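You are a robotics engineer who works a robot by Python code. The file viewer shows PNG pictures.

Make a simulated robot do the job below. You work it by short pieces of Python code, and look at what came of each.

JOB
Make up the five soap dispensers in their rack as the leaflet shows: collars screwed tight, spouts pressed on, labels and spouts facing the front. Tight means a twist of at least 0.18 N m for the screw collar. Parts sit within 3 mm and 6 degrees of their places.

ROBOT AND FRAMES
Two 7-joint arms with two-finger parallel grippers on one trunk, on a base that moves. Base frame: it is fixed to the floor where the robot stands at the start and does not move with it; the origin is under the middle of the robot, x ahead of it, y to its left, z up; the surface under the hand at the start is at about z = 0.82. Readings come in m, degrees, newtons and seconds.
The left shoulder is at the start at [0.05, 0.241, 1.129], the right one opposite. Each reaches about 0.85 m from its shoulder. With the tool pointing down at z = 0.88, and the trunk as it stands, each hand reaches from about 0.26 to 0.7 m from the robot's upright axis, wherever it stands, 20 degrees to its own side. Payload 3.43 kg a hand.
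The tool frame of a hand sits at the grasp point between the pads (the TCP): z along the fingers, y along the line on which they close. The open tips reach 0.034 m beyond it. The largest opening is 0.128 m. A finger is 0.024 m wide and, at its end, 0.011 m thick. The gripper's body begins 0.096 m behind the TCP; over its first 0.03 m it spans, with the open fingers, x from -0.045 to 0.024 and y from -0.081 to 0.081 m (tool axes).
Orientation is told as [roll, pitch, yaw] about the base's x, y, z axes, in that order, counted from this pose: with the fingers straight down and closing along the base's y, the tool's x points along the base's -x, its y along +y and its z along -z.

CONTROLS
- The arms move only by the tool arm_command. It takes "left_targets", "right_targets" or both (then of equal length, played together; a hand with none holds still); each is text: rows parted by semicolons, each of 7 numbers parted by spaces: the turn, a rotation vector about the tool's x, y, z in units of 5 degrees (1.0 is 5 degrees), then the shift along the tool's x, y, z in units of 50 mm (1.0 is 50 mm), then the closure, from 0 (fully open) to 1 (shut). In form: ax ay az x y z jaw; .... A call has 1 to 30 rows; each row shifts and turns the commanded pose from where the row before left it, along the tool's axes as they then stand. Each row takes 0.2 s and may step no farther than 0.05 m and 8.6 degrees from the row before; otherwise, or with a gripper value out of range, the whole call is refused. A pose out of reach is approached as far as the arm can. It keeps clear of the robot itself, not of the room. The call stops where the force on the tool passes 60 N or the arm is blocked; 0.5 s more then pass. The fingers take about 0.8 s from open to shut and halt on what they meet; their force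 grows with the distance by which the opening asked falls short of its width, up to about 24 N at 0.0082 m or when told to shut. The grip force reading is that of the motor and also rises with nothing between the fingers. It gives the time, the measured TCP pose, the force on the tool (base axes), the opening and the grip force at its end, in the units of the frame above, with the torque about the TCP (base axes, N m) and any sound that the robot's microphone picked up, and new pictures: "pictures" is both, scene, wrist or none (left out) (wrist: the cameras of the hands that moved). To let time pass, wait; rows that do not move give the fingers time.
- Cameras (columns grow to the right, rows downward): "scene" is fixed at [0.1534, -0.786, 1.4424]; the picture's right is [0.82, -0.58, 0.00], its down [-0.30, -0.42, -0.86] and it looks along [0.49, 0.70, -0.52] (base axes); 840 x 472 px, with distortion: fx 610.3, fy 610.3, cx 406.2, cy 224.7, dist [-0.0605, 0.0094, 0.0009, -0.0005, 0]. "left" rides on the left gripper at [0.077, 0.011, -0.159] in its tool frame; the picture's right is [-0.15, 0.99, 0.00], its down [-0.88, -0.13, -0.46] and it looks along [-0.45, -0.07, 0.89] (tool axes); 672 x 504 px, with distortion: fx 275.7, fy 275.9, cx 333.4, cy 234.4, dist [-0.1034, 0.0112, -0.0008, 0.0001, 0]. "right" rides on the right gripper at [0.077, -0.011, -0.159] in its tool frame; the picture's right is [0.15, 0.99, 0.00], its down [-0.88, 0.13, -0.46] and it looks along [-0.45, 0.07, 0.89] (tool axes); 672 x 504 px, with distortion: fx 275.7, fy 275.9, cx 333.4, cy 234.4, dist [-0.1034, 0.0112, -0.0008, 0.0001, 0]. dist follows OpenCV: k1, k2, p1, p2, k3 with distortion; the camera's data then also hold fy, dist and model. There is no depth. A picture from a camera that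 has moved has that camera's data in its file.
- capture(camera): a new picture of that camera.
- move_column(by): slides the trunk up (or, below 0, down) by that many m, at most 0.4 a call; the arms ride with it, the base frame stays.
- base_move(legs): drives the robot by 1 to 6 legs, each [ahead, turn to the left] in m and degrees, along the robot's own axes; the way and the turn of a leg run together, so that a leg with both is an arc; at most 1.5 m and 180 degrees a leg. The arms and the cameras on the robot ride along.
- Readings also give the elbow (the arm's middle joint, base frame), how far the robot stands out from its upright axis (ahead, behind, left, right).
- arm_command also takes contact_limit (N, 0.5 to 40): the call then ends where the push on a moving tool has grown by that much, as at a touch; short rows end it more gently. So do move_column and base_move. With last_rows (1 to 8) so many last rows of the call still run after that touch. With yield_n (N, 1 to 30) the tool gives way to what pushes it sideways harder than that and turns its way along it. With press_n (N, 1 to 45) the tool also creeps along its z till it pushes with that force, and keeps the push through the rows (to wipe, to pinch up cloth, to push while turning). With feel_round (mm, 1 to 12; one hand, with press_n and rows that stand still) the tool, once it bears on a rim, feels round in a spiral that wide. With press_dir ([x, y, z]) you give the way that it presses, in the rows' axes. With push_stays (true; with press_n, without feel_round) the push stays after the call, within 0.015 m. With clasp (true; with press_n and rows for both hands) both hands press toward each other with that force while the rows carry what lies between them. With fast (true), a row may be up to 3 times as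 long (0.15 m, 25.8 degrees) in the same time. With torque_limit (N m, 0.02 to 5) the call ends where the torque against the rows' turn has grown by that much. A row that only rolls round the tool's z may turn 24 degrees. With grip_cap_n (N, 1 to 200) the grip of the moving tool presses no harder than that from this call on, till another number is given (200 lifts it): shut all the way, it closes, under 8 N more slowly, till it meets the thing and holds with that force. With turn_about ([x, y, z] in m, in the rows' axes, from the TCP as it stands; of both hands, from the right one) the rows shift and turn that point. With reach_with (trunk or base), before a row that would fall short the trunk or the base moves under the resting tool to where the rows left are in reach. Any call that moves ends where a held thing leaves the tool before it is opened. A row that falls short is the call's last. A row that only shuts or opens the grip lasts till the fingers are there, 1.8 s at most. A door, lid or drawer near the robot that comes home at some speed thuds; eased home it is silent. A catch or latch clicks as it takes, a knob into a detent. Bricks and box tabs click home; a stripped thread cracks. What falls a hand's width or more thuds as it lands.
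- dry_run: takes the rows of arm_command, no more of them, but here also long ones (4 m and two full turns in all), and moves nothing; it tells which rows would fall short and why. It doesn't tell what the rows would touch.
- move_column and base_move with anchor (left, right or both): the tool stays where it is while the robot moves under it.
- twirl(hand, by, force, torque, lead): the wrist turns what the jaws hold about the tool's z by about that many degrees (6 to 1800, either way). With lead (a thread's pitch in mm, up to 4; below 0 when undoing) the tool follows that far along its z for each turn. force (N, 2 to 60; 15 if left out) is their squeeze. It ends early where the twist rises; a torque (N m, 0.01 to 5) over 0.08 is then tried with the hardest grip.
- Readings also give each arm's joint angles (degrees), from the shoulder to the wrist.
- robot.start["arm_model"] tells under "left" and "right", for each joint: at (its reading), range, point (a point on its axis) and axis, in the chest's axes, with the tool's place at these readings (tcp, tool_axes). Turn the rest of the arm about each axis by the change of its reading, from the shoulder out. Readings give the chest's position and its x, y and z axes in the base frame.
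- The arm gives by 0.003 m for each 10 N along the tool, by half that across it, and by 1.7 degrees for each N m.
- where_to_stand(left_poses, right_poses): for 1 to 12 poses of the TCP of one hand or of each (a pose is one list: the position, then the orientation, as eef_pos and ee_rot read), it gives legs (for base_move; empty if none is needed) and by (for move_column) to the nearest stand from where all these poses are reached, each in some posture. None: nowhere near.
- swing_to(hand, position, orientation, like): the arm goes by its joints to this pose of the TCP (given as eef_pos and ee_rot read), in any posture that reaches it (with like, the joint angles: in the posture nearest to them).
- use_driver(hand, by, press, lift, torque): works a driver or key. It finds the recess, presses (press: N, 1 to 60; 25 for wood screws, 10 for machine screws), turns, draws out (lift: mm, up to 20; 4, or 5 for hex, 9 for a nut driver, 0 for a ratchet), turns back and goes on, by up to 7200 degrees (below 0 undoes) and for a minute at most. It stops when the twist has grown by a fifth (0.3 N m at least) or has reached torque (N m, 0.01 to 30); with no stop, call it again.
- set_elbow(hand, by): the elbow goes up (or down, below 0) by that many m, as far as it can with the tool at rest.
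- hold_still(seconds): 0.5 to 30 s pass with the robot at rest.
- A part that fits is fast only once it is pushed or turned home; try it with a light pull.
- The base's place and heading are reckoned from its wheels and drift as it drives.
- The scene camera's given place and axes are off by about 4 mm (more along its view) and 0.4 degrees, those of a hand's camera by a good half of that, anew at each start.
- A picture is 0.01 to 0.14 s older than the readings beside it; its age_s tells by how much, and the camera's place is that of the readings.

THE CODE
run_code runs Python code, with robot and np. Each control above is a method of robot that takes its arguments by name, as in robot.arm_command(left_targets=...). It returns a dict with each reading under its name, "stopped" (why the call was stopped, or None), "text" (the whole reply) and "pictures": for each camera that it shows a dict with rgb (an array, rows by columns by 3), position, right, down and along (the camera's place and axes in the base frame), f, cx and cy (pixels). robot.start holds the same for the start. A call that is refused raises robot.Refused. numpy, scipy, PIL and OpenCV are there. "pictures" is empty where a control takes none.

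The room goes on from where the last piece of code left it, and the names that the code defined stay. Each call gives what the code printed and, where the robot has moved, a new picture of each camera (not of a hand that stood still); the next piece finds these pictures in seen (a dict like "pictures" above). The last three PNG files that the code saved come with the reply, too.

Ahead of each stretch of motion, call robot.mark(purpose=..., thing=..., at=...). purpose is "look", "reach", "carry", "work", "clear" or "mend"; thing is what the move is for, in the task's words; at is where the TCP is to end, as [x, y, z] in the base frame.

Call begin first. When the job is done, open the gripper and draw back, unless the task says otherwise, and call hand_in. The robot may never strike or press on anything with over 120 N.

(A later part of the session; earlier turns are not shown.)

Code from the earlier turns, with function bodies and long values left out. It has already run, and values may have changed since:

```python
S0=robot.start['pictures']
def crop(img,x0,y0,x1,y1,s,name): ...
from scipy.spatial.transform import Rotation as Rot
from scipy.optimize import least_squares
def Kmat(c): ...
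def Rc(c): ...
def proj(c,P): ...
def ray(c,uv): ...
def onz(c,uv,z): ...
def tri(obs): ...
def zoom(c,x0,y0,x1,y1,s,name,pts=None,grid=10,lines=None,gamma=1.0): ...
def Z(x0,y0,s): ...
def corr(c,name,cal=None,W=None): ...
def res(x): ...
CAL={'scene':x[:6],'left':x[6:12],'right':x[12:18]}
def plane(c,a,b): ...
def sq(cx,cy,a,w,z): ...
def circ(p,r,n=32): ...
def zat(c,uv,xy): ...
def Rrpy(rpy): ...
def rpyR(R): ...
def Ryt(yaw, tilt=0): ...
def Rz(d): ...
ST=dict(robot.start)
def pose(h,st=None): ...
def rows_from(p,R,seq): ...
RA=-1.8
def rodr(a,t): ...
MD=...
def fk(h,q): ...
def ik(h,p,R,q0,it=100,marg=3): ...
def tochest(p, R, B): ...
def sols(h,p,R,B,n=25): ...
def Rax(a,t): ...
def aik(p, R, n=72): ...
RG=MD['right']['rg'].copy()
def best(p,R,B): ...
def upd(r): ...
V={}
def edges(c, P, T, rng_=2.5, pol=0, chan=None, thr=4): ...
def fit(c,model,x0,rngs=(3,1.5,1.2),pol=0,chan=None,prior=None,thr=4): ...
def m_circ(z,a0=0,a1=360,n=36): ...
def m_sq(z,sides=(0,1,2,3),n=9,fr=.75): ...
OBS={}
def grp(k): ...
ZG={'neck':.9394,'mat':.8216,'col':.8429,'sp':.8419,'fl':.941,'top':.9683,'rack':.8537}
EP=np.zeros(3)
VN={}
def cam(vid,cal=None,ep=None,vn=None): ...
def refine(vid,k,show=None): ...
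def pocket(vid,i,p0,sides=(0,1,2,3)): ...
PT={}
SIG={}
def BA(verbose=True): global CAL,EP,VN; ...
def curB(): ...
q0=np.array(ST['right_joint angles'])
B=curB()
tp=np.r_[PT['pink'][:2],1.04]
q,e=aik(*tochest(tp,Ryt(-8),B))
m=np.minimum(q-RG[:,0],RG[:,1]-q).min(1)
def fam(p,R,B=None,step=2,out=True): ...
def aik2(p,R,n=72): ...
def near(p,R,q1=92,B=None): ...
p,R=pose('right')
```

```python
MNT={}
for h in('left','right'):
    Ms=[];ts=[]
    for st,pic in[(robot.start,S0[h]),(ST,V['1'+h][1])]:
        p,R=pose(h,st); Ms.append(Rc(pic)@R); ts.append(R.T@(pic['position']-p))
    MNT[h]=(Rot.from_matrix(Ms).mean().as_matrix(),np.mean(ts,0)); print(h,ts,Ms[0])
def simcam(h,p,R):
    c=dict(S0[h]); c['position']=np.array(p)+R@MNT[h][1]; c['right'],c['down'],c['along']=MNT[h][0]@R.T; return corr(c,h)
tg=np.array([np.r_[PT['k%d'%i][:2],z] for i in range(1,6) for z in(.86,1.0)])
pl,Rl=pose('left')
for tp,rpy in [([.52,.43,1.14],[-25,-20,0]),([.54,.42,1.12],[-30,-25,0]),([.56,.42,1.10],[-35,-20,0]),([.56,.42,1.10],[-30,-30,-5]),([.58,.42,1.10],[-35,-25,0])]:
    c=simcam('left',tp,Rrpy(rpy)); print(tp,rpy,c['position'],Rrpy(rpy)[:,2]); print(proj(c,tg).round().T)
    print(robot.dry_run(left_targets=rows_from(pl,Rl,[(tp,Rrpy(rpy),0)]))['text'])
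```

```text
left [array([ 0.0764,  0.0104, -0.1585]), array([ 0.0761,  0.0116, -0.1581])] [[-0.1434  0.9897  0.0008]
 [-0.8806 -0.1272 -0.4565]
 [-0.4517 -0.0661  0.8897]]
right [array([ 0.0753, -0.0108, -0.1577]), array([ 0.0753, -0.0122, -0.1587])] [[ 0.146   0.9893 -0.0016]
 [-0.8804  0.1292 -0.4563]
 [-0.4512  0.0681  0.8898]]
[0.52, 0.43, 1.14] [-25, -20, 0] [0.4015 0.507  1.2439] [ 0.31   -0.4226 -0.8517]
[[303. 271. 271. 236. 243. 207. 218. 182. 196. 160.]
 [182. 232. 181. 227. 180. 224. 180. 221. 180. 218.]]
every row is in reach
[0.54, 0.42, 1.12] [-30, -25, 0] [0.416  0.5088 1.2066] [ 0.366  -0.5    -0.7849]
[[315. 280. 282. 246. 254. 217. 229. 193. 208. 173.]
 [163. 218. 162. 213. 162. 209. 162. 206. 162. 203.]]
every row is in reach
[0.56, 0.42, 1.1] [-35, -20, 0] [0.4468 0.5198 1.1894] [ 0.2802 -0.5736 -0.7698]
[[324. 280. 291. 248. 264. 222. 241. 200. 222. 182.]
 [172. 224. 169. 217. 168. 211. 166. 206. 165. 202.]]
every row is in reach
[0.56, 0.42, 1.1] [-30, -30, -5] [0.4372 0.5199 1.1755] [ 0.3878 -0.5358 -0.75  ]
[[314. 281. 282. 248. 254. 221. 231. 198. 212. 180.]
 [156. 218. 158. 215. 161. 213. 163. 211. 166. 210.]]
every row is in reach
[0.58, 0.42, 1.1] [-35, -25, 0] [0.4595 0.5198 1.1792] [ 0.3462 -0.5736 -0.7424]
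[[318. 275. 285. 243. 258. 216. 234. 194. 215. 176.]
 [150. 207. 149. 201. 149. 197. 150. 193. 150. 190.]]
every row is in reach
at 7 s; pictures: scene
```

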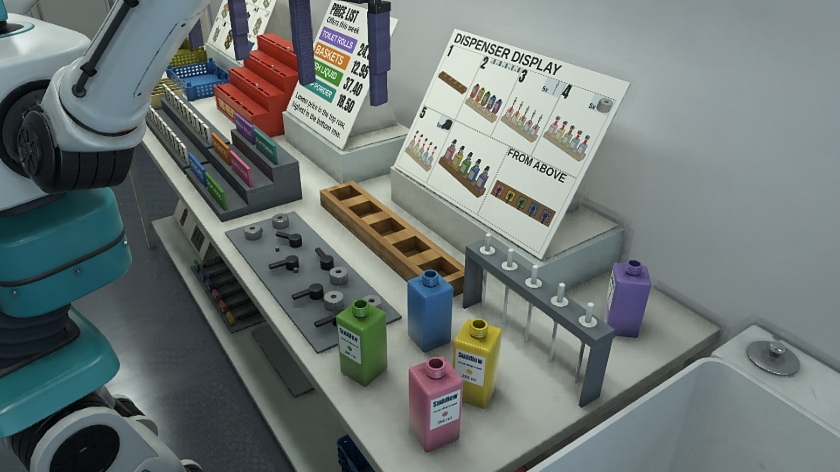

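```python
NV=[2]
def keep(r,tag=None):
    for n,c in r['pictures'].items():
        V['%d%s'%(NV[0],n)]=(n,c,0 if n=='scene' else 1)
    NV[0]+=1; return NV[0]-1
STV={}
def snap(*cams):
    i=NV[0]; NV[0]+=1
    for n in cams:
        r=robot.capture(camera=n); V['%d%s'%(i,n)]=(n,r['pictures'][n],0 if n=='scene' else 1)
    STV[i]=dict(ST); return i
def rep(r,h='right'):
    print('t',r['clock'],'stop:',r['stopped'],'pos',r[h+'_eef_pos'],r[h+'_ee_rot'],'F',r[h+'_wrist_force'],'T',r[h+'_ft_torque'],'w',r[h+'_grip_width'],r[h+'_gripper_force'],'q',r[h+'_joint angles'],'cz',r['chest position'][2])
    for l in r['text'].split('\n'):
        if not l.startswith(('clock','left_','right_','trunk travel','robot x','stands out','chest')): print('   >>',l)
def jw(w): return float(np.clip(1-w/.128,0,1))
def smooth(W,rad=.04,vmax=.044,amax=7.8,ramp=2.0,n=None):
    # W: list of (p,R,jaw). Rounded corners, eased ends. Returns list of (p,R,jaw)
    W=[(np.array(p,float),R,j) for p,R,j in W]
    def lerp(a,b,t): return (a[0]+(b[0]-a[0])*t,a[1]@Rot.from_rotvec(Rot.from_matrix(a[1].T@b[1]).as_rotvec()*t).as_matrix(),a[2]+(b[2]-a[2])*t)
    D=[W[0]]; rad=np.broadcast_to(rad,(max(len(W)-2,1),))
    for i in range(1,len(W)):
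        if i<len(W)-1 and rad[i-1]>0:
            l0=np.linalg.norm(W[i][0]-W[i-1][0])+1e-9; l1=np.linalg.norm(W[i+1][0]-W[i][0])+1e-9
            a=lerp(W[i],W[i-1],min(.5,rad[i-1]/l0)); b=lerp(W[i],W[i+1],min(.5,rad[i-1]/l1)); s=D[-1]
            D+=[lerp(s,a,t) for t in np.linspace(0,1,21)[1:]]
            D+=[lerp(lerp(a,W[i],t),lerp(W[i],b,t),t) for t in np.linspace(0,1,21)[1:]]
        else:
            s=D[-1]; D+=[lerp(s,W[i],t) for t in np.linspace(0,1,21)[1:]]
    cs=np.r_[0,np.cumsum([max(np.linalg.norm(b[0]-a[0])/vmax,np.degrees(Rot.from_matrix(a[1].T@b[1]).magnitude())/amax,1e-6) for a,b in zip(D,D[1:])])]
    for N in range(n or 1,200):
        k=np.arange(N)+.5; w=np.minimum(1,np.minimum(k+.3,N-k+.1)/ramp)
        if w.sum()>=cs[-1]: break
    out=[]
    for s in np.cumsum(w)/w.sum()*cs[-1]:
        i=min(max(np.searchsorted(cs,s),1),len(cs)-1); out.append(lerp(D[i-1],D[i],min(1,(s-cs[i-1])/(cs[i]-cs[i-1]))))
    return out
JAW={'left':0.,'right':0.}
def plan(W,h='right',**kw):
    p,R=pose(h); j=JAW[h]; L=[(p,R,j)]
    for w in W:
        L.append((w[0],w[1] if w[1] is not None else L[-1][1],w[2] if len(w)>2 and w[2] is not None else L[-1][2]))
    return smooth(L,**kw)
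def run(seq,h='right',other=None,quiet=False,**kw):
    r=None; nch=-(-len(seq)//30); m=-(-len(seq)//nch); prev=pose(h)
    for s in range(0,len(seq),m):
        a={h+'_targets':rows_from(*pose(h),seq[s:s+m]) if s==0 else rows_from(*prev,seq[s:s+m])}
        if other is not None:
            o='left' if h=='right' else 'right'; a[o+'_targets']=rows_from(*pose(o),other); JAW[o]=other[-1][2]
        r=upd(robot.arm_command(**a,pictures='none',**kw)); JAW[h]=seq[s:s+m][-1][2]; prev=seq[s:s+m][-1][:2]
        if r['stopped']: break
    if not quiet: rep(r,h)
    return r
def dry(seq,h='right'):
    k=max(1,-(-len(seq)//30)); s=seq[::-1][::k][::-1]
    return robot.dry_run(**{h+'_targets':rows_from(*pose(h),s)})['text']
def xyz(p,z): return np.array([p[0],p[1],z])
def L3(p): return [round(float(v),4) for v in p]
robot.mark(purpose='reach',thing='pink bottle',at=L3(xyz(PT['pink'],.92)))
r=upd(robot.swing_to(hand='right',position=L3(xyz(PT['pink'],1.02)),orientation=[0,0,-8.5],like=[80,111,-70,106,-84,98,-162])); rep(r)
i=snap('right'); print(i)
```

```text
t 10.3 stop: None pos [0.4873, -0.3757, 1.0199] [-0.1, 0.0, -8.7] F [0.0, -0.4, 0.1] T [-0.03, -0.03, -0.01] w 0.1281 0.2 q [75.1, 112.4, -68.1, 106.5, -82.5, 96.2, -161.5] cz 1.1881
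2
at 10 s; pictures: scene, right
```

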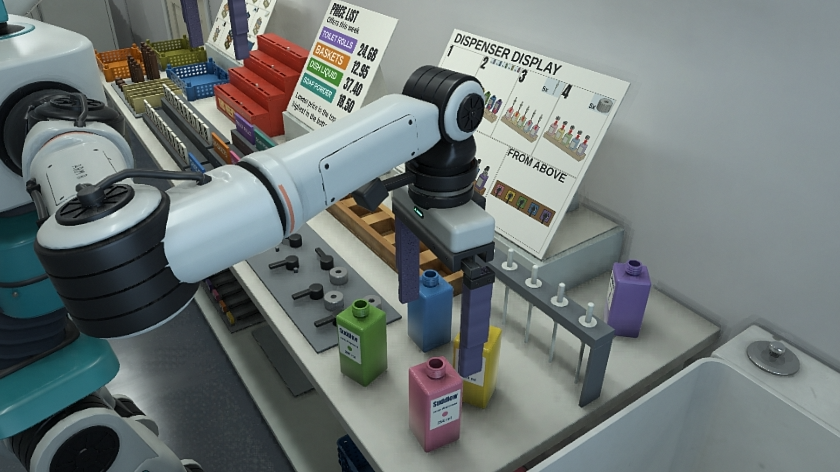

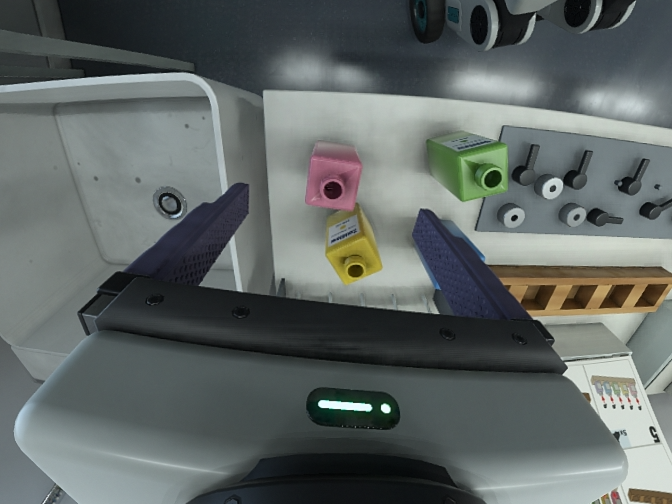

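```python
RAD={'neck':(.0082,1),'col':(.0153,-1),'fl':(.012,-1),'neckR':(.0082,1),'flR':(.012,-1),'colR':(.0153,-1)}
def obs(vid,ks,rngs=(3,1.5,1.2)):
    c=cam(vid); E=[]
    for k in ks:
        g=grp(k); z=ZG[g]; p=PT[k]
        if g=='rack':
            x,m,e=fit(c,m_sq(z),[p[0],p[1],np.radians(RA),.0517],rngs=rngs,prior=[.005,.005,.02,.001]); ex=(np.degrees(x[2]).round(1),x[3].round(4))
        else:
            x,m,e=fit(c,m_circ(z),[p[0],p[1],RAD[g][0]],rngs=rngs,prior=[.003,.003,.0005]); ex=x[2].round(4)
        OBS[vid,k]=proj(c,[x[0],x[1],z])[0]; print(vid,k,'d mm',((x[:2]-p[:2])*1000).round(1),ex,round(m,2)); E.append(e)
    return np.vstack(E)
RA=np.degrees(np.arctan2(-(PT['k1']-PT['k5'])[0],(PT['k1']-PT['k5'])[1])); print(RA)
e=obs('2right',['pink','yellow','green','c4','c5','c3','k4','k3','k2'])
BA()
zoom(cam('2right'),290,120,660,320,4,'a.png',pts=e,grid=20)
for k in('pink','yellow','green','k1'): print(k,PT[k])
```

```text
-2.260697448782239
2right pink d mm [-0.  -1.8] 0.0083 0.07
2right yellow d mm [-0.5 -1.6] 0.0082 0.07
2right green d mm [-0.2 -1.9] 0.0083 0.07
2right c4 d mm [-0.4 -2.1] 0.0151 0.08
2right c5 d mm [-0.5 -2. ] 0.0152 0.07
2right c3 d mm [-0.3 -2.2] 0.0152 0.1
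2right k4 d mm [-0.9 -1.8] (np.float64(-2.0), np.float64(0.0513)) 0.07
2right k3 d mm [-0.7 -2.1] (np.float64(-2.1), np.float64(0.0515)) 0.08
2right k2 d mm [-0.8 -1.8] (np.float64(-2.2), np.float64(0.0512)) 0.07
rms 0.46 EP [ 0.0024 -0.0048 -0.0074] {'col': np.float64(0.8416), 'fl': np.float64(0.9393), 'mat': np.float64(0.8212), 'neck': np.float64(0.9387), 'rack': np.float64(0.8531), 'sp': np.float64(0.8406), 'top': np.float64(0.9662)}
scene [-0.28 -0.03 -0.25] [ 1.91 -1.47 -2.14]
left [-0.04  0.2  -0.02] [ 1.16 -0.33  0.5 ]
right [-0.08 -0.12  0.09] [-0.55 -1.77 -0.71]
sd right [0.08 0.08 0.1 ] [1.33 1.39 1.38]
  0left [ 0.02  0.01 -0.01] [ 0.02  0.28 -0.14]
  0right [-0.01 -0.02  0.  ] [-0.06 -0.27  0.23]
  1left [-0.03 -0.02 -0.  ] [ 0.04 -0.21  0.1 ]
  1right [-0.    0.03  0.04] [-0.01  0.07 -0.22]
  2right [ 0.   -0.01 -0.02] [-0.03  0.15 -0.02]
pink [ 0.487  -0.3787  0.9387]
yellow [ 0.5748 -0.3552  0.9387]
green [ 0.475  -0.2318  0.9387]
k1 [0.7008 0.1952 0.8531]
at 10 s; pictures: a.png
```

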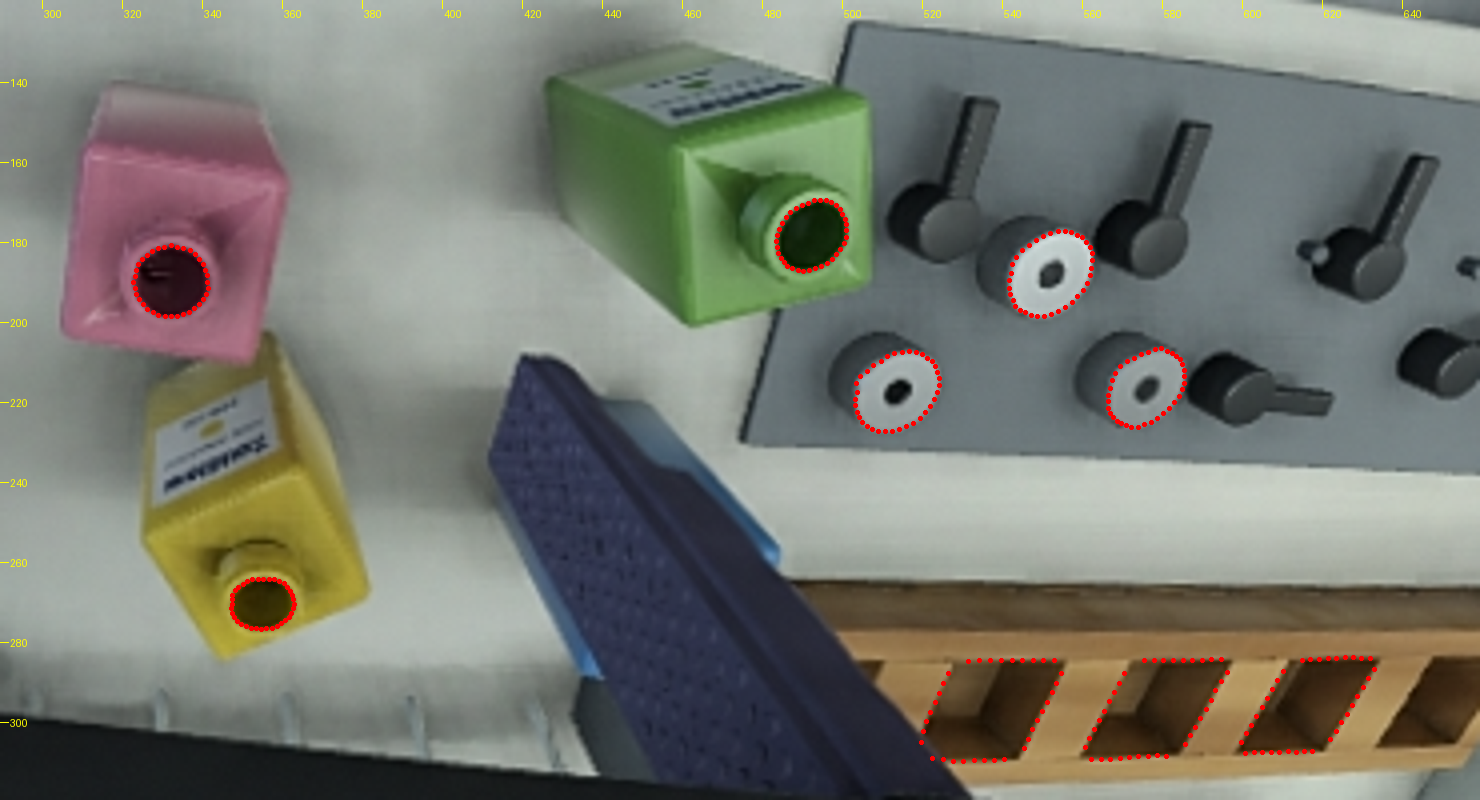

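```python
def toolcam(h='right',rgb=None):
    c=simcam(h,np.zeros(3),np.eye(3)); c['rgb']=rgb; return c
# better mount estimate from all kept views
Ms=[];ts=[]
for st,pic in[(robot.start,S0['right']),(STV[2],V['2right'][1])]:
    p,R=pose('right',st); print(R.T@(pic['position']-p))
tc=toolcam('right',V['2right'][1]['rgb'])
L=[]
for s in(-1,1):
    L.append(proj(tc,[[.012,s*.064,-.04],[.012,s*.064,0],[.012,s*.064,.034],[-.012,s*.064,.034],[-.012,s*.064,0],[-.012,s*.064,-.04]]))
zoom(tc,150,170,280,300,8,'a.png',lines=L,gamma=.7); zoom(tc,390,190,520,320,8,'b.png',lines=L,gamma=.7)
print(L)
```

```text
[ 0.0753 -0.0108 -0.1577]
[ 0.0745 -0.0124 -0.1592]
[array([[207.7605, 227.6536],
       [233.8588, 199.3117],
       [248.932 , 183.2062],
       [248.4247, 213.5475],
       [234.3067, 233.8482],
       [210.6672, 268.3964]]), array([[459.9711, 260.5645],
       [435.0956, 227.1675],
       [420.3199, 207.6512],
       [411.7053, 235.6474],
       [424.1654, 258.53  ],
       [444.5517, 296.562 ]])]
at 10 s; pictures: a.png, b.png
```

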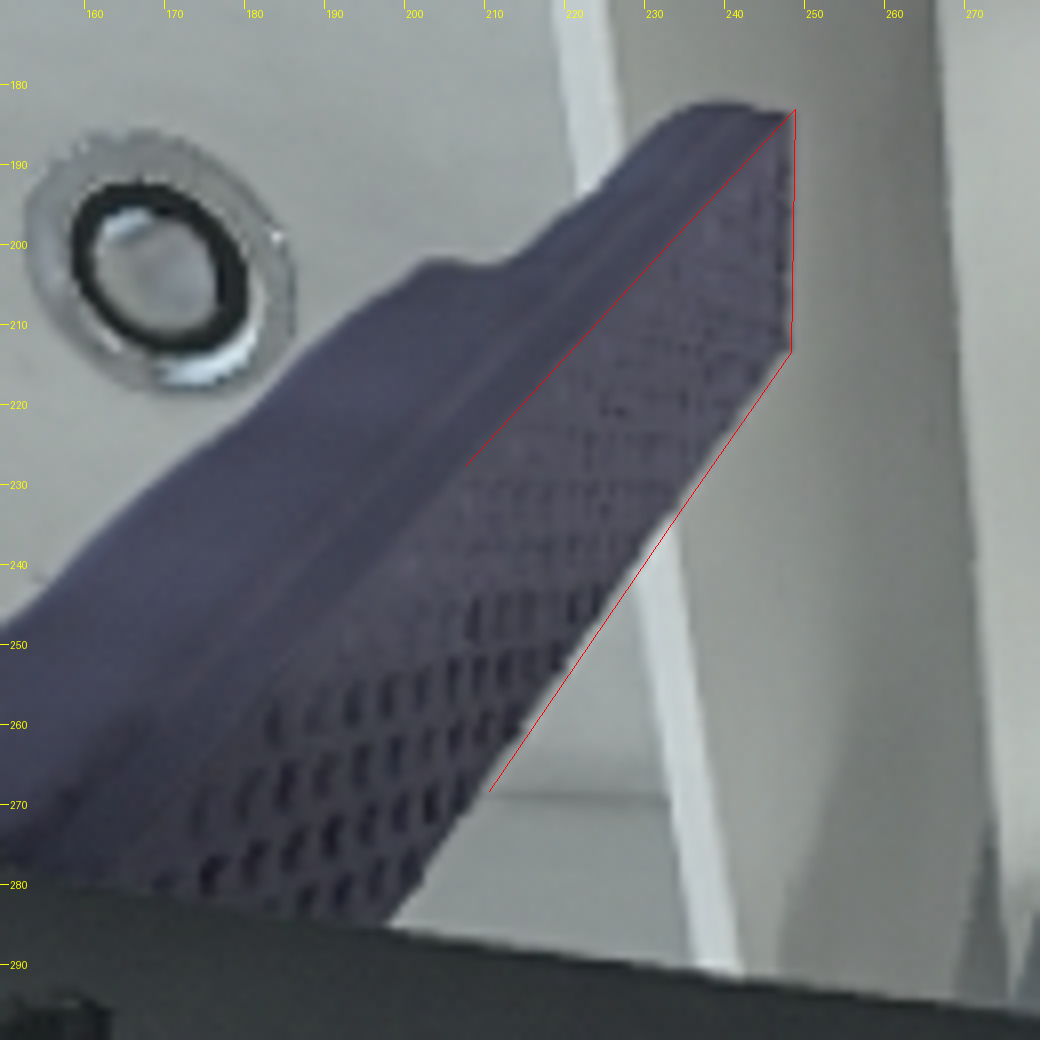

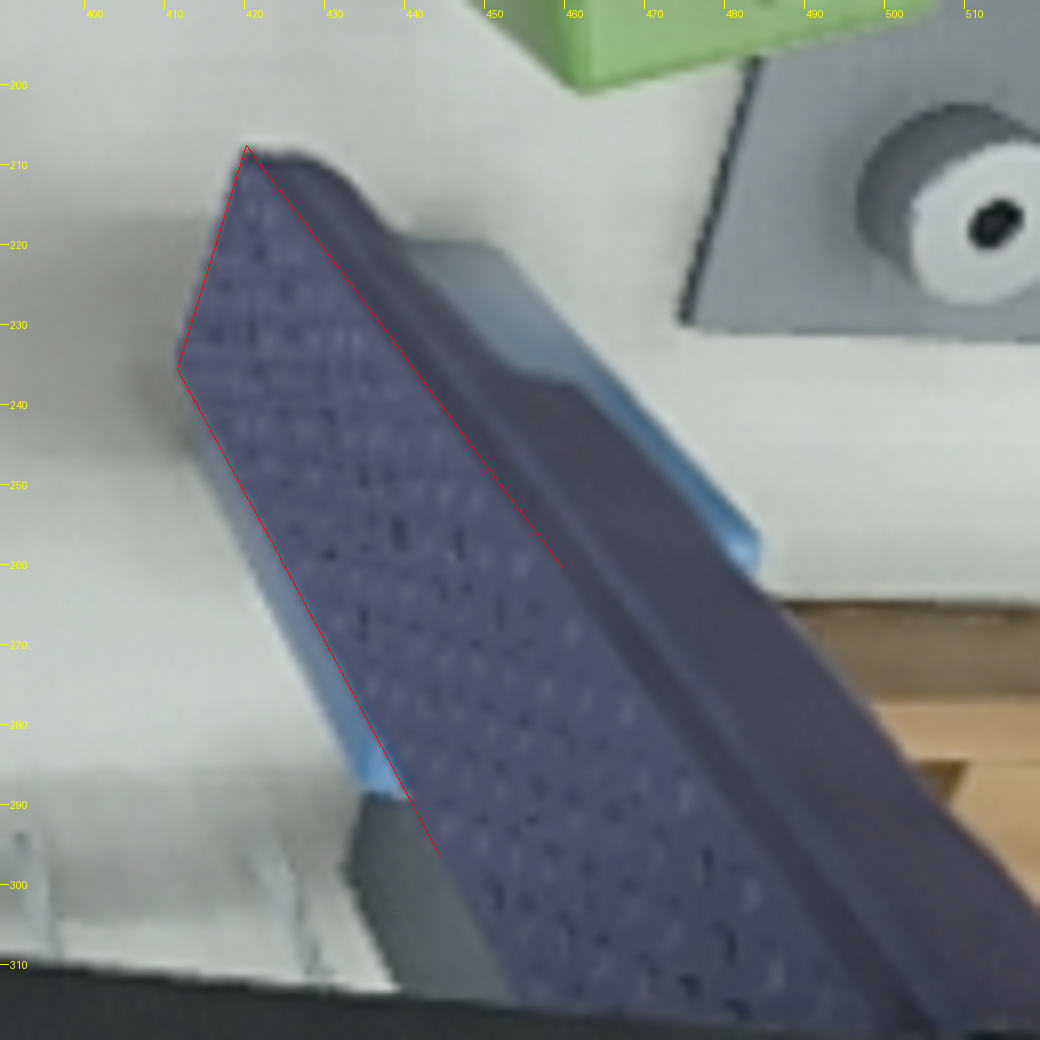

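```python
print(V['1left'][1]['position'],S0['left']['position'],V['1right'][1]['position'],S0['right']['position'])
for k in range(3):
    r=robot.capture(camera='right'); c=r['pictures']['right']; print(c['position'],c['right'],c['along'],c['age_s'],list(r.keys()))
print(r['text'])
c=V['2right'][1]
R=(MNT['right'][0].T@Rc(c)).T; print(rpyR(R),c['position']-R@np.array([.077,-.011,-.159]),xyz(PT['pink'],1.02))
for st,pic in[(robot.start,S0['right']),(STV[2],V['2right'][1])]:
    R=(MNT['right'][0].T@Rc(pic)).T
    pf,Rf,_,_=fk('right',st['right_joint angles']); A=np.array(st['chest axes']).T
    print('fk',A@pf+st['chest position'],'read',st['right_eef_pos'],'cam',pic['position']-R@np.array([.077,-.011,-.159]),rpyR(R),st['right_ee_rot'])
print(repr(c['position'][0]))
```

```text
[0.4347 0.2808 1.3501] [0.3599 0.0716 1.2912] [ 0.482  -0.1046  1.3661] [ 0.3126 -0.3118  1.3065]
[ 0.4118 -0.3764  1.1791] [ 0.0054  1.     -0.0043] [ 0.4547 -0.0063 -0.8906] 0.038 ['stopped', 'text', 'taken', 'pictures']
[ 0.4118 -0.3764  1.1791] [ 0.0054  1.     -0.0043] [ 0.4547 -0.0063 -0.8906] 0.038 ['stopped', 'text', 'taken', 'pictures']
[ 0.4118 -0.3764  1.1791] [ 0.0054  1.     -0.0043] [ 0.4547 -0.0063 -0.8906] 0.038 ['stopped', 'text', 'taken', 'pictures']
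taken
[-0.2826  0.0984 -8.7073] [ 0.4892 -0.3779  1.0199] [ 0.487  -0.3787  1.02  ]
fk [ 0.3879 -0.3023  1.1483] read [0.3879, -0.3013, 1.1488] cam [ 0.3895 -0.3009  1.1474] [-0.0309  0.0469 -0.0028] [-0.1, 0.0, 0.0]
fk [ 0.4849 -0.377   1.0199] read [0.4873, -0.3757, 1.0199] cam [ 0.4892 -0.3779  1.0199] [-0.2826  0.0984 -8.7073] [-0.1, 0.0, -8.7]
np.float64(0.4118)
at 10 s; pictures: none, as the robot has not moved
```

```python
ML=[]
for st,pic in[(robot.start,S0['right']),(STV[2],V['2right'][1])]:
    p,R=pose('right',st); ML.append((Rc(pic)@R,R.T@(pic['position']-p)))
_pose_read=pose
FP={}
def campose(c,h='right'):
    R=(MNT[h][0].T@Rc(c)).T; return c['position']-R@MNT[h][1],R
def pose(h,st=None):
    if st is not None or h=='left': return _pose_read(h,st)
    if FP.get('t')!=ST['clock']:
        c=robot.capture(camera='right')['pictures']['right']; p,R=_pose_read(h); pc,Rcam=campose(c)
        ML.append((Rc(c)@R,R.T@(c['position']-p)))
        FP.update(t=ST['clock'],p=.35*p+.65*pc,R=Rot.from_matrix([R,Rcam]).mean().as_matrix())
    return FP['p'].copy(),FP['R'].copy()
def grip(w,h='right',**kw):
    j=jw(w); r=upd(robot.arm_command(**{h+'_targets':'0 0 0 0 0 0 %.4f'%j},pictures='none',**kw)); JAW[h]=j; rep(r,h); return r
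sl=plan([([.58,.45,1.10],Rrpy([-35,-27,0]),0)],'left')
sr=plan([(xyz(PT['pink'],.96),Ryt(-8.5),jw(.08)),(xyz(PT['pink'],.92),None,jw(.07))],n=len(sl))
print(len(sl),len(sr),dry(sl,'left'),dry(sr))
robot.mark(purpose='reach',thing='pink bottle',at=L3(xyz(PT['pink'],.92)))
r=run(sr,other=sl)
if not r['stopped']: grip(0)
i=snap('right','left'); print(i)
```

```text
8 8 every row is in reach every row is in reach
t 12.4 stop: stopped in row 8 (right hand): the force on the tool passed its limit at 62 N (the readings are from after the stop); the commanded pose is now the measured one pos [0.4917, -0.3835, 0.9503] [-3.9, -0.8, -8.2] F [-0.7, 1.2, 1.3] T [0.0, -0.02, 0.03] w 0.0702 0.0 q [71.7, 111.4, -78.4, 108.4, -89.5, 83.4, -159.6] cz 1.1866
   >> left joints allow a turn about the tool's z of: [10.0, -360.0]
   >> right joints allow a turn about the tool's z of: [330.0, -10.0]
   >> stops so far: 1, the hardest at 62 N
   >> stopped in row 8 (right hand): the force on the tool passed its limit at 62 N (the readings are from after the stop); the commanded pose is now the measured one
3
at 12 s; hardest force stop 62 N; pictures: scene, right, left
```

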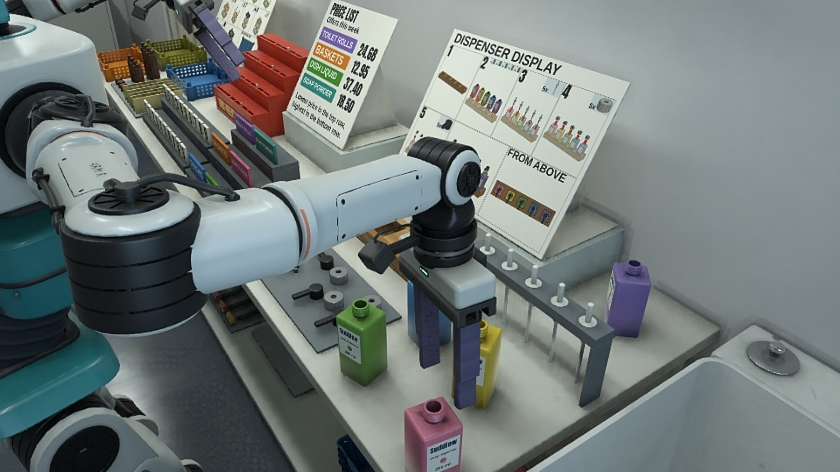

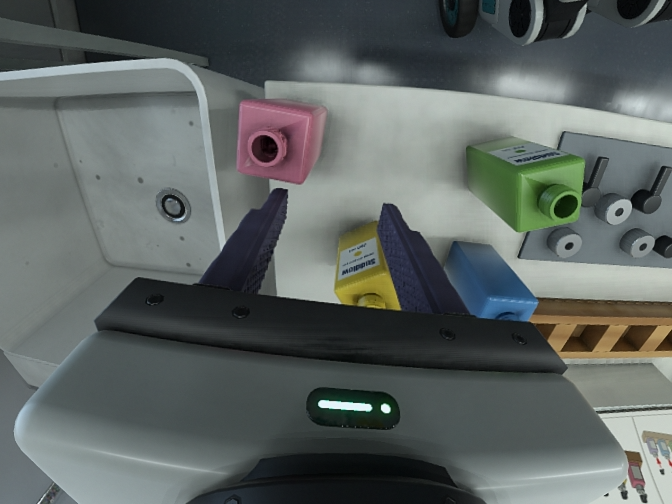

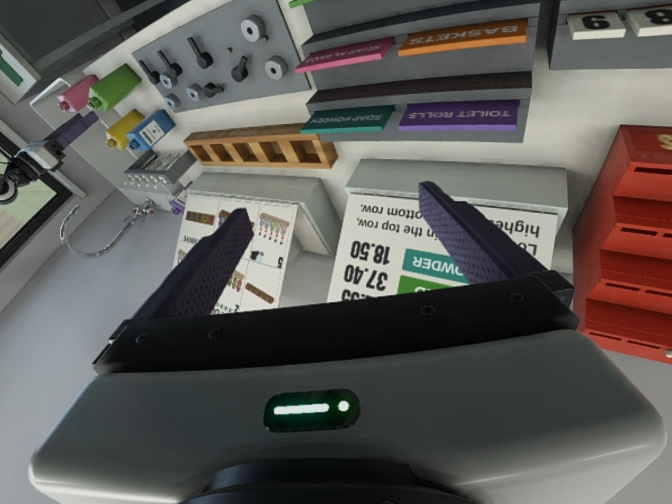

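```python
print(r['text'])
for p,R,j in sr: print(p,rpyR(R),j)
for p,R,j in sl: print(p,rpyR(R),j)
i=snap('scene','right')
zoom(cam('%dright'%i),220,60,400,260,6,'a.png'); zoom(cam('%dscene'%i),370,300,530,472,6,'b.png')
print(i)
```

```text
clock: 12.4
left_eef_pos: [0.5744, 0.4356, 1.1092]
left_ee_rot: [-31.8, -24.2, 0.3]
left_wrist_force: [0.2, 0.3, 0.2]
left_ft_torque: [0.01, -0.02, 0.02]
left_grip_width: 0.128
left_gripper_force: 0.0
left_joint angles: [92.0, 54.9, -74.3, 91.4, -67.1, 74.0, -163.7]
left_elbow: [0.2204, 0.6488, 1.2003]
right_eef_pos: [0.4917, -0.3835, 0.9503]
right_ee_rot: [-3.9, -0.8, -8.2]
right_wrist_force: [-0.7, 1.2, 1.3]
right_ft_torque: [0.0, -0.02, 0.03]
right_grip_width: 0.0702
right_gripper_force: 0.0
right_joint angles: [71.7, 111.4, -78.4, 108.4, -89.5, 83.4, -159.6]
right_elbow: [0.1977, -0.408, 1.223]
left joints allow a turn about the tool's z of: [10.0, -360.0]
right joints allow a turn about the tool's z of: [330.0, -10.0]
trunk travel left (down, up): [-0.362, 0.039]
robot x, y, heading: [0.1032, 0.1215, 14.3]
stands out: [0.583, 0.28, 0.551, 0.649]
chest position: [0.1012, 0.1215, 1.1866]
chest axes: [[0.9693, 0.2459, 0.0004], [-0.2459, 0.9693, 0.0], [-0.0004, -0.0001, 1.0]]
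stops so far: 1, the hardest at 62 N
stopped in row 8 (right hand): the force on the tool passed its limit at 62 N (the readings are from after the stop); the commanded pose is now the measured one
[ 0.4874 -0.3769  1.0142] [-0.1714  0.0441 -8.6824] 0.03893844698266201
[ 0.4873 -0.3773  1.    ] [-0.1267  0.0327 -8.6349] 0.1265499526936498
[ 0.4872 -0.3779  0.9844] [-0.0777  0.0201 -8.5827] 0.22306350273278416
[ 0.4871 -0.3783  0.9687] [-0.0366  0.0095 -8.539 ] 0.30884319898802787
[ 0.487  -0.3786  0.953 ] [-0.0087  0.0022 -8.5092] 0.37709356995841803
[ 0.487  -0.3787  0.9373] [ 0.   0.  -8.5] 0.4193985740356724
[ 0.487  -0.3787  0.9247] [ 0.   0.  -8.5] 0.4439268838279107
[ 0.487  -0.3787  0.92  ] [ 0.   0.  -8.5] 0.45312499999999994
[0.5149 0.2991 1.1877] [-2.3325 -1.2936 13.054 ] 0.0
[0.5247 0.3217 1.1746] [-7.4686 -4.6193 10.2335] 0.0
[0.5355 0.3469 1.16  ] [-13.0166  -8.5896   7.4433] 0.0
[0.5464 0.372  1.1453] [-18.4358 -12.8066   5.0214] 0.0
[0.5572 0.3972 1.1307] [-23.7749 -17.228    2.9776] 0.0
[0.5681 0.4223 1.1161] [-29.0923 -21.8134   1.3277] 0.0
[0.5767 0.4425 1.1044] [-33.377  -25.5735   0.3088] 0.0
[0.58 0.45 1.1 ] [-35. -27.  -0.] 0.0
4
at 12 s; pictures: a.png, b.png
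```

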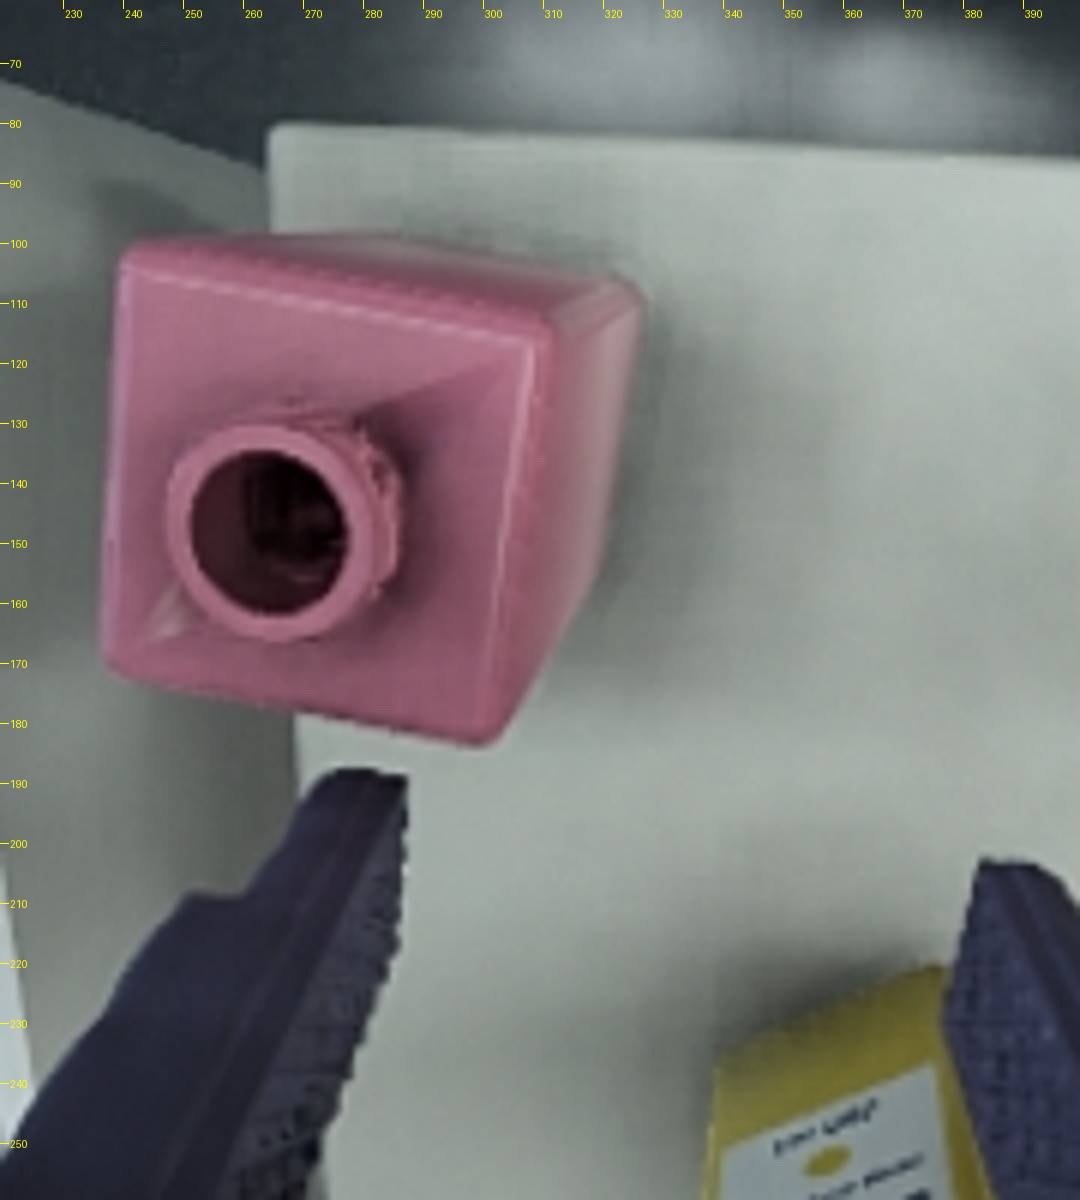

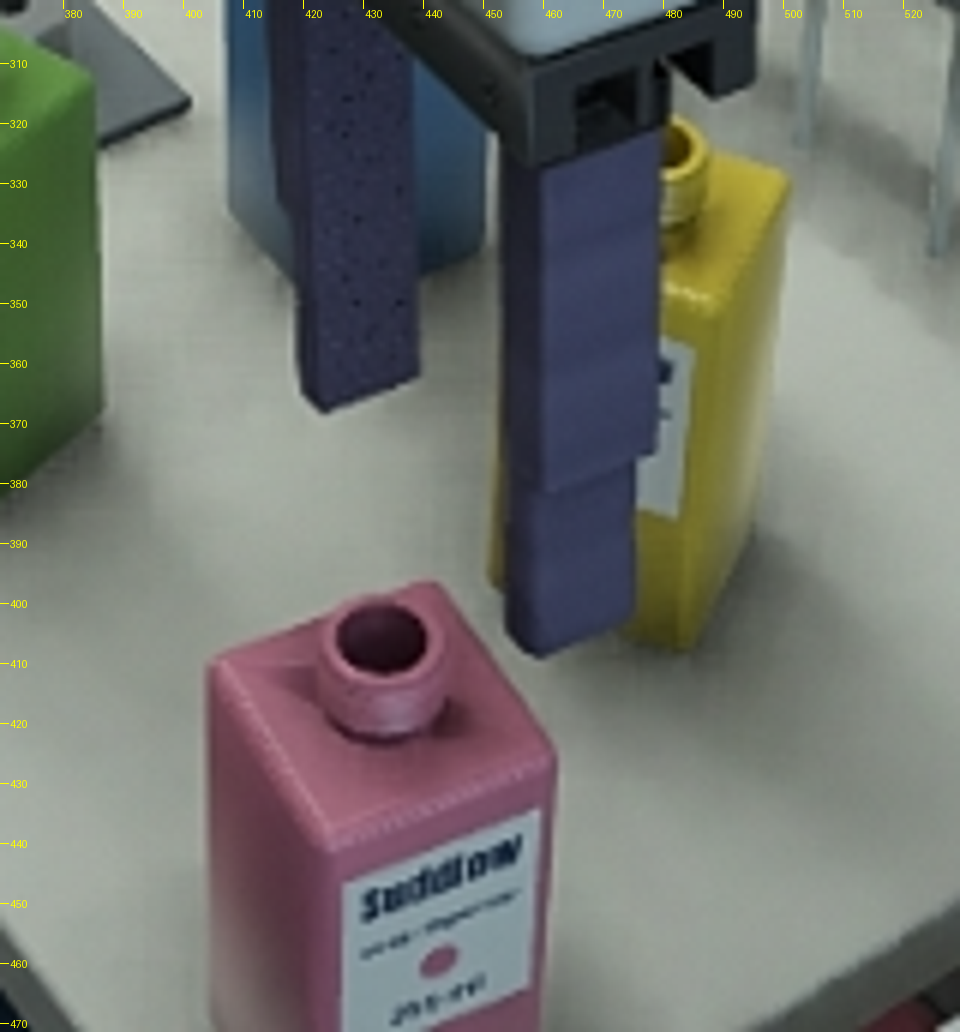

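```python
cR=cam('4right'); cS=cam('4scene')
a=Z(220,60,6); b=Z(370,300,6)
P,e=tri([(cR,np.array(a(268,533))),(cS,np.array(b(382,638)))]); print(P,e)
def neckfit(c,p,z=None):
    z=z or ZG['neck']; x,m,e=fit(c,m_circ(z),[p[0],p[1],.0082],rngs=(3,1.5,1.2),prior=[.003,.003,.0005]); return np.array([x[0],x[1],z]),x[2],m
pk=neckfit(cR,P); print(pk,neckfit(cS,P))
def bottlefit(c,p,ang,sides=(0,1,2,3),z=.9205,w=.0475):
    x,m,e=fit(c,m_sq(z,sides),[p[0],p[1],np.radians(ang),w],rngs=(3,1.5,1.2),prior=[.002,.002,.1,.002]); return x[:2],np.degrees(x[2]),x[3],m,e
f=bottlefit(cR,pk[0],-8.5,(0,3)); print(f[:4])
for l in [(a(125,255),a(102,660)),(a(115,675),a(485,745)),(a(645,305),a(605,570))]:
    A=onz(cR,l[0],.92);Bq=onz(cR,l[1],.92); print(A,Bq,np.degrees(np.arctan2(*(Bq-A)[1::-1]))%90)
print('table corner',onz(cR,a(270,123),.819),onz(cR,a(297,760),.819))
for y in(-8.5,-98.5): print(near(xyz(pk[0],.92),Ryt(y),72).round(),near(xyz(pk[0],1.05),Ryt(y),72).round())
for k in('yellow','green'): print(k,neckfit(cS,PT[k]),PT[k])
```

```text
[ 0.4443 -0.4283  0.9375] [array([-0.3,  0.8]), array([-0.5,  0.2])]
(array([ 0.4437, -0.4277,  0.9387]), np.float64(0.00842808182865029), np.float64(0.065209365519478)) (array([ 0.444 , -0.4295,  0.9387]), np.float64(0.008349178163567476), np.float64(0.0626779934476022))
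(array([ 0.4442, -0.4282]), np.float64(-10.66660012682102), np.float64(0.0480128455905268), np.float64(0.07907115347088062))
[ 0.4167 -0.447   0.92  ] [ 0.4618 -0.4558  0.92  ] 78.90919632692992
[ 0.4636 -0.4545  0.92  ] [ 0.4716 -0.4096  0.92  ] 79.8240568161532
[ 0.4225 -0.3901  0.92  ] [ 0.4508 -0.3948  0.92  ] 80.51938875895614
table corner [ 0.3987 -0.4597  0.819 ] [ 0.5059 -0.4648  0.819 ]
[  72.  120.  -87.  105.  -85.   75. -173.] [  72.  121.  -64.  102.  -79.   98. -173.]
[ 72. 120. -87. 105. -85.  75. -83.] [ 72. 121. -64. 102. -79.  98. -83.]
yellow (array([ 0.5755, -0.3569,  0.9387]), np.float64(0.0066036137052886985), np.float64(0.19249958288677518)) [ 0.5748 -0.3552  0.9387]
green (array([ 0.4747, -0.2318,  0.9387]), np.float64(0.00825514439810552), np.float64(0.06286302550574545)) [ 0.475  -0.2318  0.9387]
at 12 s; pictures: none, as the robot has not moved
```

```python
PK=np.array([.4438,-.428,ZG['neck']])
p,R=pose('right')
s=plan([(xyz(p,.995)+[.003,0,0],Ryt(-20),jw(.085)),(xyz(PK,.99),Ryt(-100.3),jw(.10))],rad=.015)
print(len(s),dry(s)); print([ (np.round(q[0],3).tolist(),round(rpyR(q[1])[2])) for q in s])
robot.mark(purpose='mend',thing='pink bottle, shifted toward the table corner',at=L3(xyz(PK,.92)))
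r=run(s); i=snap('right'); print(i, neckfit(cam('%dright'%i),PK), pose('right')[0])
```

```text
14 every row is in reach
[([0.493, -0.383, 0.962], -11), ([0.494, -0.383, 0.984], -18), ([0.491, -0.386, 0.992], -25), ([0.487, -0.39, 0.994], -32), ([0.482, -0.394, 0.994], -40), ([0.478, -0.398, 0.993], -47), ([0.473, -0.403, 0.993], -55), ([0.468, -0.407, 0.992], -62), ([0.463, -0.411, 0.992], -70), ([0.459, -0.415, 0.991], -77), ([0.454, -0.419, 0.991], -85), ([0.449, -0.423, 0.991], -92), ([0.445, -0.427, 0.99], -98), ([0.444, -0.428, 0.99], -100)]
t 15.7 stop: None pos [0.4442, -0.4276, 0.9892] [0.3, 0.7, -100.4] F [0.4, -1.1, 0.2] T [0.0, 0.03, -0.02] w 0.0998 0.1 q [72.8, 121.6, -76.6, 104.1, -81.0, 86.1, -82.0] cz 1.1926
   >> right joints allow a turn about the tool's z of: [260.0, -90.0]
   >> stops so far: 1, the hardest at 62 N
5 (array([ 0.4453, -0.4277,  0.9387]), np.float64(0.008291565220336179), np.float64(0.06515251536123207)) [ 0.446  -0.4271  0.9897]
at 16 s; pictures: scene, right
```

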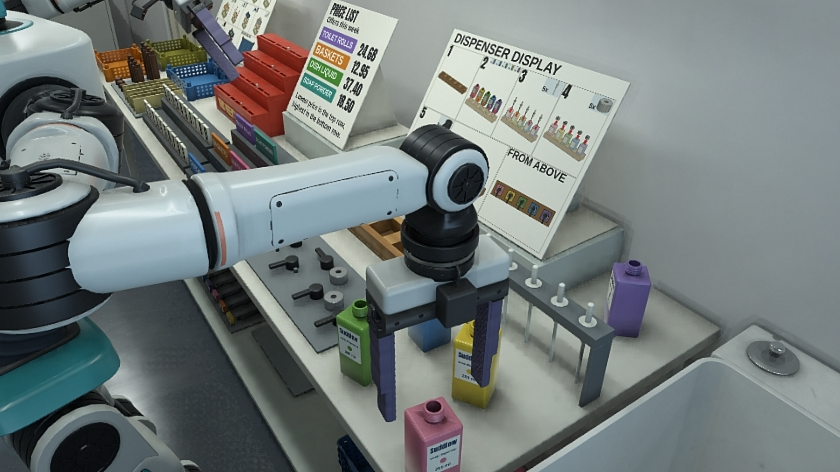

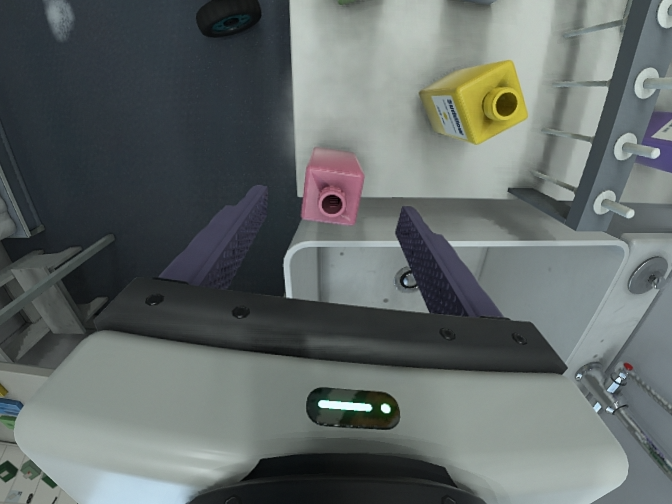

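```python
def pose(h,st=None):
    if st is not None or h=='left': return _pose_read(h,st)
    if FP.get('t2')!=ST['clock']:
        c=robot.capture(camera='right')['pictures']['right']; p,R=_pose_read(h); pc,Rcam=campose(c)
        ML.append((Rc(c)@R,R.T@(c['position']-p)))
        FP.update(t2=ST['clock'],p=pc,R=Rot.from_matrix([R,Rcam]).mean().as_matrix(),Rcam=Rcam)
    return FP['p'].copy(),FP['R'].copy()
print(pose('right')[0],rpyR(FP['Rcam']))
pk=neckfit(cam('5right'),PK)[0]
s=plan([(xyz(pk,.92),Ryt(-100.3),jw(.085))],vmax=.02,ramp=1)
robot.mark(purpose='reach',thing='pink bottle',at=L3(xyz(pk,.92)))
r=run(s,contact_limit=8)
if not r['stopped']: grip(0)
i=snap('right'); print(i,pose('right')[0],rpyR(FP['Rcam']),neckfit(cam('%dright'%i),pk))
```

```text
[ 0.4469 -0.4268  0.99  ] [   0.2848    0.7718 -100.4412]
t 19.2 stop: None pos [0.4438, -0.4292, 0.9188] [0.0, 0.3, -100.2] F [0.2, 0.5, 0.4] T [-0.02, 0.0, -0.03] w 0.0851 0.2 q [70.9, 119.7, -87.2, 104.1, -83.7, 74.3, -82.0] cz 1.1887
   >> right joints allow a turn about the tool's z of: [250.0, -90.0]
   >> stops so far: 1, the hardest at 62 N
t 20.3 stop: None pos [0.4437, -0.4292, 0.9187] [0.0, 0.3, -100.2] F [0.4, 0.6, -0.5] T [0.03, -0.02, 0.03] w 0.0493 24.0 q [70.9, 119.7, -87.2, 104.1, -83.7, 74.3, -82.0] cz 1.1887
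   >> right joints allow a turn about the tool's z of: [250.0, -90.0]
   >> stops so far: 1, the hardest at 62 N
6 [ 0.4458 -0.4271  0.92  ] [  -0.0051    0.343  -100.1581] (array([ 0.4456, -0.4272,  0.9387]), np.float64(0.00841298215480367), np.float64(0.06883493779463679))
at 20 s; pictures: scene, right
```

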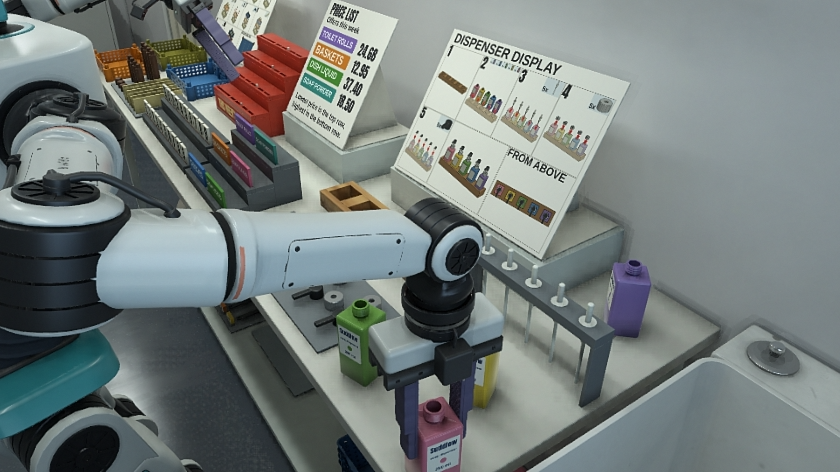

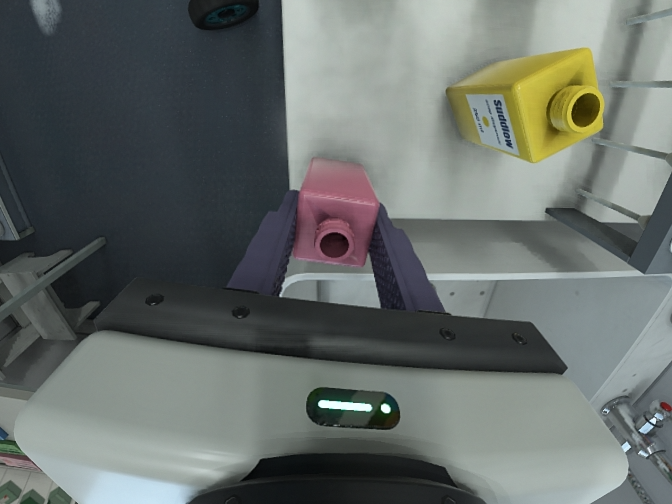

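```python
_grp=grp
def grp(k): return 'neck' if k.startswith('pink') else _grp(k)
PT['pink2']=PK.copy()
e4=obs('4right',['pink2','green','c4','c5','c3']); obs('4scene',['pink2'])
e5=obs('5right',['pink2','yellow','f3','f4','f5']); e6=obs('6right',['yellow'])
BA()
zoom(cam('5right'),400,0,672,240,4,'a.png',pts=e5,grid=20)
for k in('pink2','yellow','green','k1','k5','f5'): print(k,PT[k])
print([np.round(t*1000,1) for M,t in ML])
```

```text
4right pink2 d mm [-0.1  0.3] 0.0084 0.07
4right green d mm [-0.2  3.6] 0.0084 0.06
4right c4 d mm [0.2 4.7] 0.0152 0.06
4right c5 d mm [0.4 4.1] 0.0152 0.16
4right c3 d mm [0.8 5.2] 0.0152 0.16
4scene pink2 d mm [ 0.2 -1.5] 0.0084 0.07
5right pink2 d mm [1.5 0.3] 0.0083 0.07
5right yellow d mm [1.1 1.9] 0.0084 0.08
5right f3 d mm [1.4 2.4] 0.0115 0.06
5right f4 d mm [1.  2.5] 0.0115 0.07
5right f5 d mm [0.8 2.7] 0.0115 0.06
6right yellow d mm [0.7 1. ] 0.0096 0.47
rms 0.48 EP [ 0.0026 -0.004  -0.0075] {'col': np.float64(0.8426), 'fl': np.float64(0.94), 'mat': np.float64(0.8222), 'neck': np.float64(0.9394), 'rack': np.float64(0.8542), 'sp': np.float64(0.8415), 'top': np.float64(0.9668)}
scene [-0.33 -0.02 -0.25] [ 2.39 -1.05 -0.14]
left [-0.04  0.2  -0.04] [0.43 0.18 0.87]
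right [-0.1  -0.12  0.06] [-0.85 -1.16 -0.18]
sd right [0.07 0.07 0.09] [0.46 0.75 1.25]
  0left [ 0.02  0.01 -0.01] [ 0.06  0.25 -0.11]
  0right [-0.   -0.02  0.  ] [-0.11 -0.24  0.3 ]
  1left [-0.03 -0.01 -0.  ] [ 0.03 -0.23  0.07]
  1right [0.01 0.05 0.04] [-0.11  0.13 -0.23]
  2right [ 0.05 -0.   -0.01] [-0.2   0.98  0.2 ]
  4right [-0.1   0.02  0.01] [ 0.41 -0.83 -0.84]
  5right [-0.04 -0.   -0.06] [-0.33 -0.29  0.23]
  6right [ 0.01 -0.01  0.01] [0.21 0.35 0.18]
pink2 [ 0.4445 -0.4286  0.9394]
yellow [ 0.5749 -0.3546  0.9394]
green [ 0.4753 -0.2313  0.9394]
k1 [0.7008 0.1947 0.8542]
k5 [ 0.6879 -0.1323  0.8542]
f5 [ 0.6907 -0.4331  0.94  ]
[array([  75.3,  -10.8, -157.7]), array([  74.5,  -12.4, -159.2]), array([  74.5,  -12.4, -159.2]), array([  74.5,  -10.7, -160. ]), array([  76.4,   -8.9, -159. ]), array([  76.4,   -8.9, -159. ]), array([  77.6,   -9.9, -159.5])]
at 20 s; pictures: a.png
```

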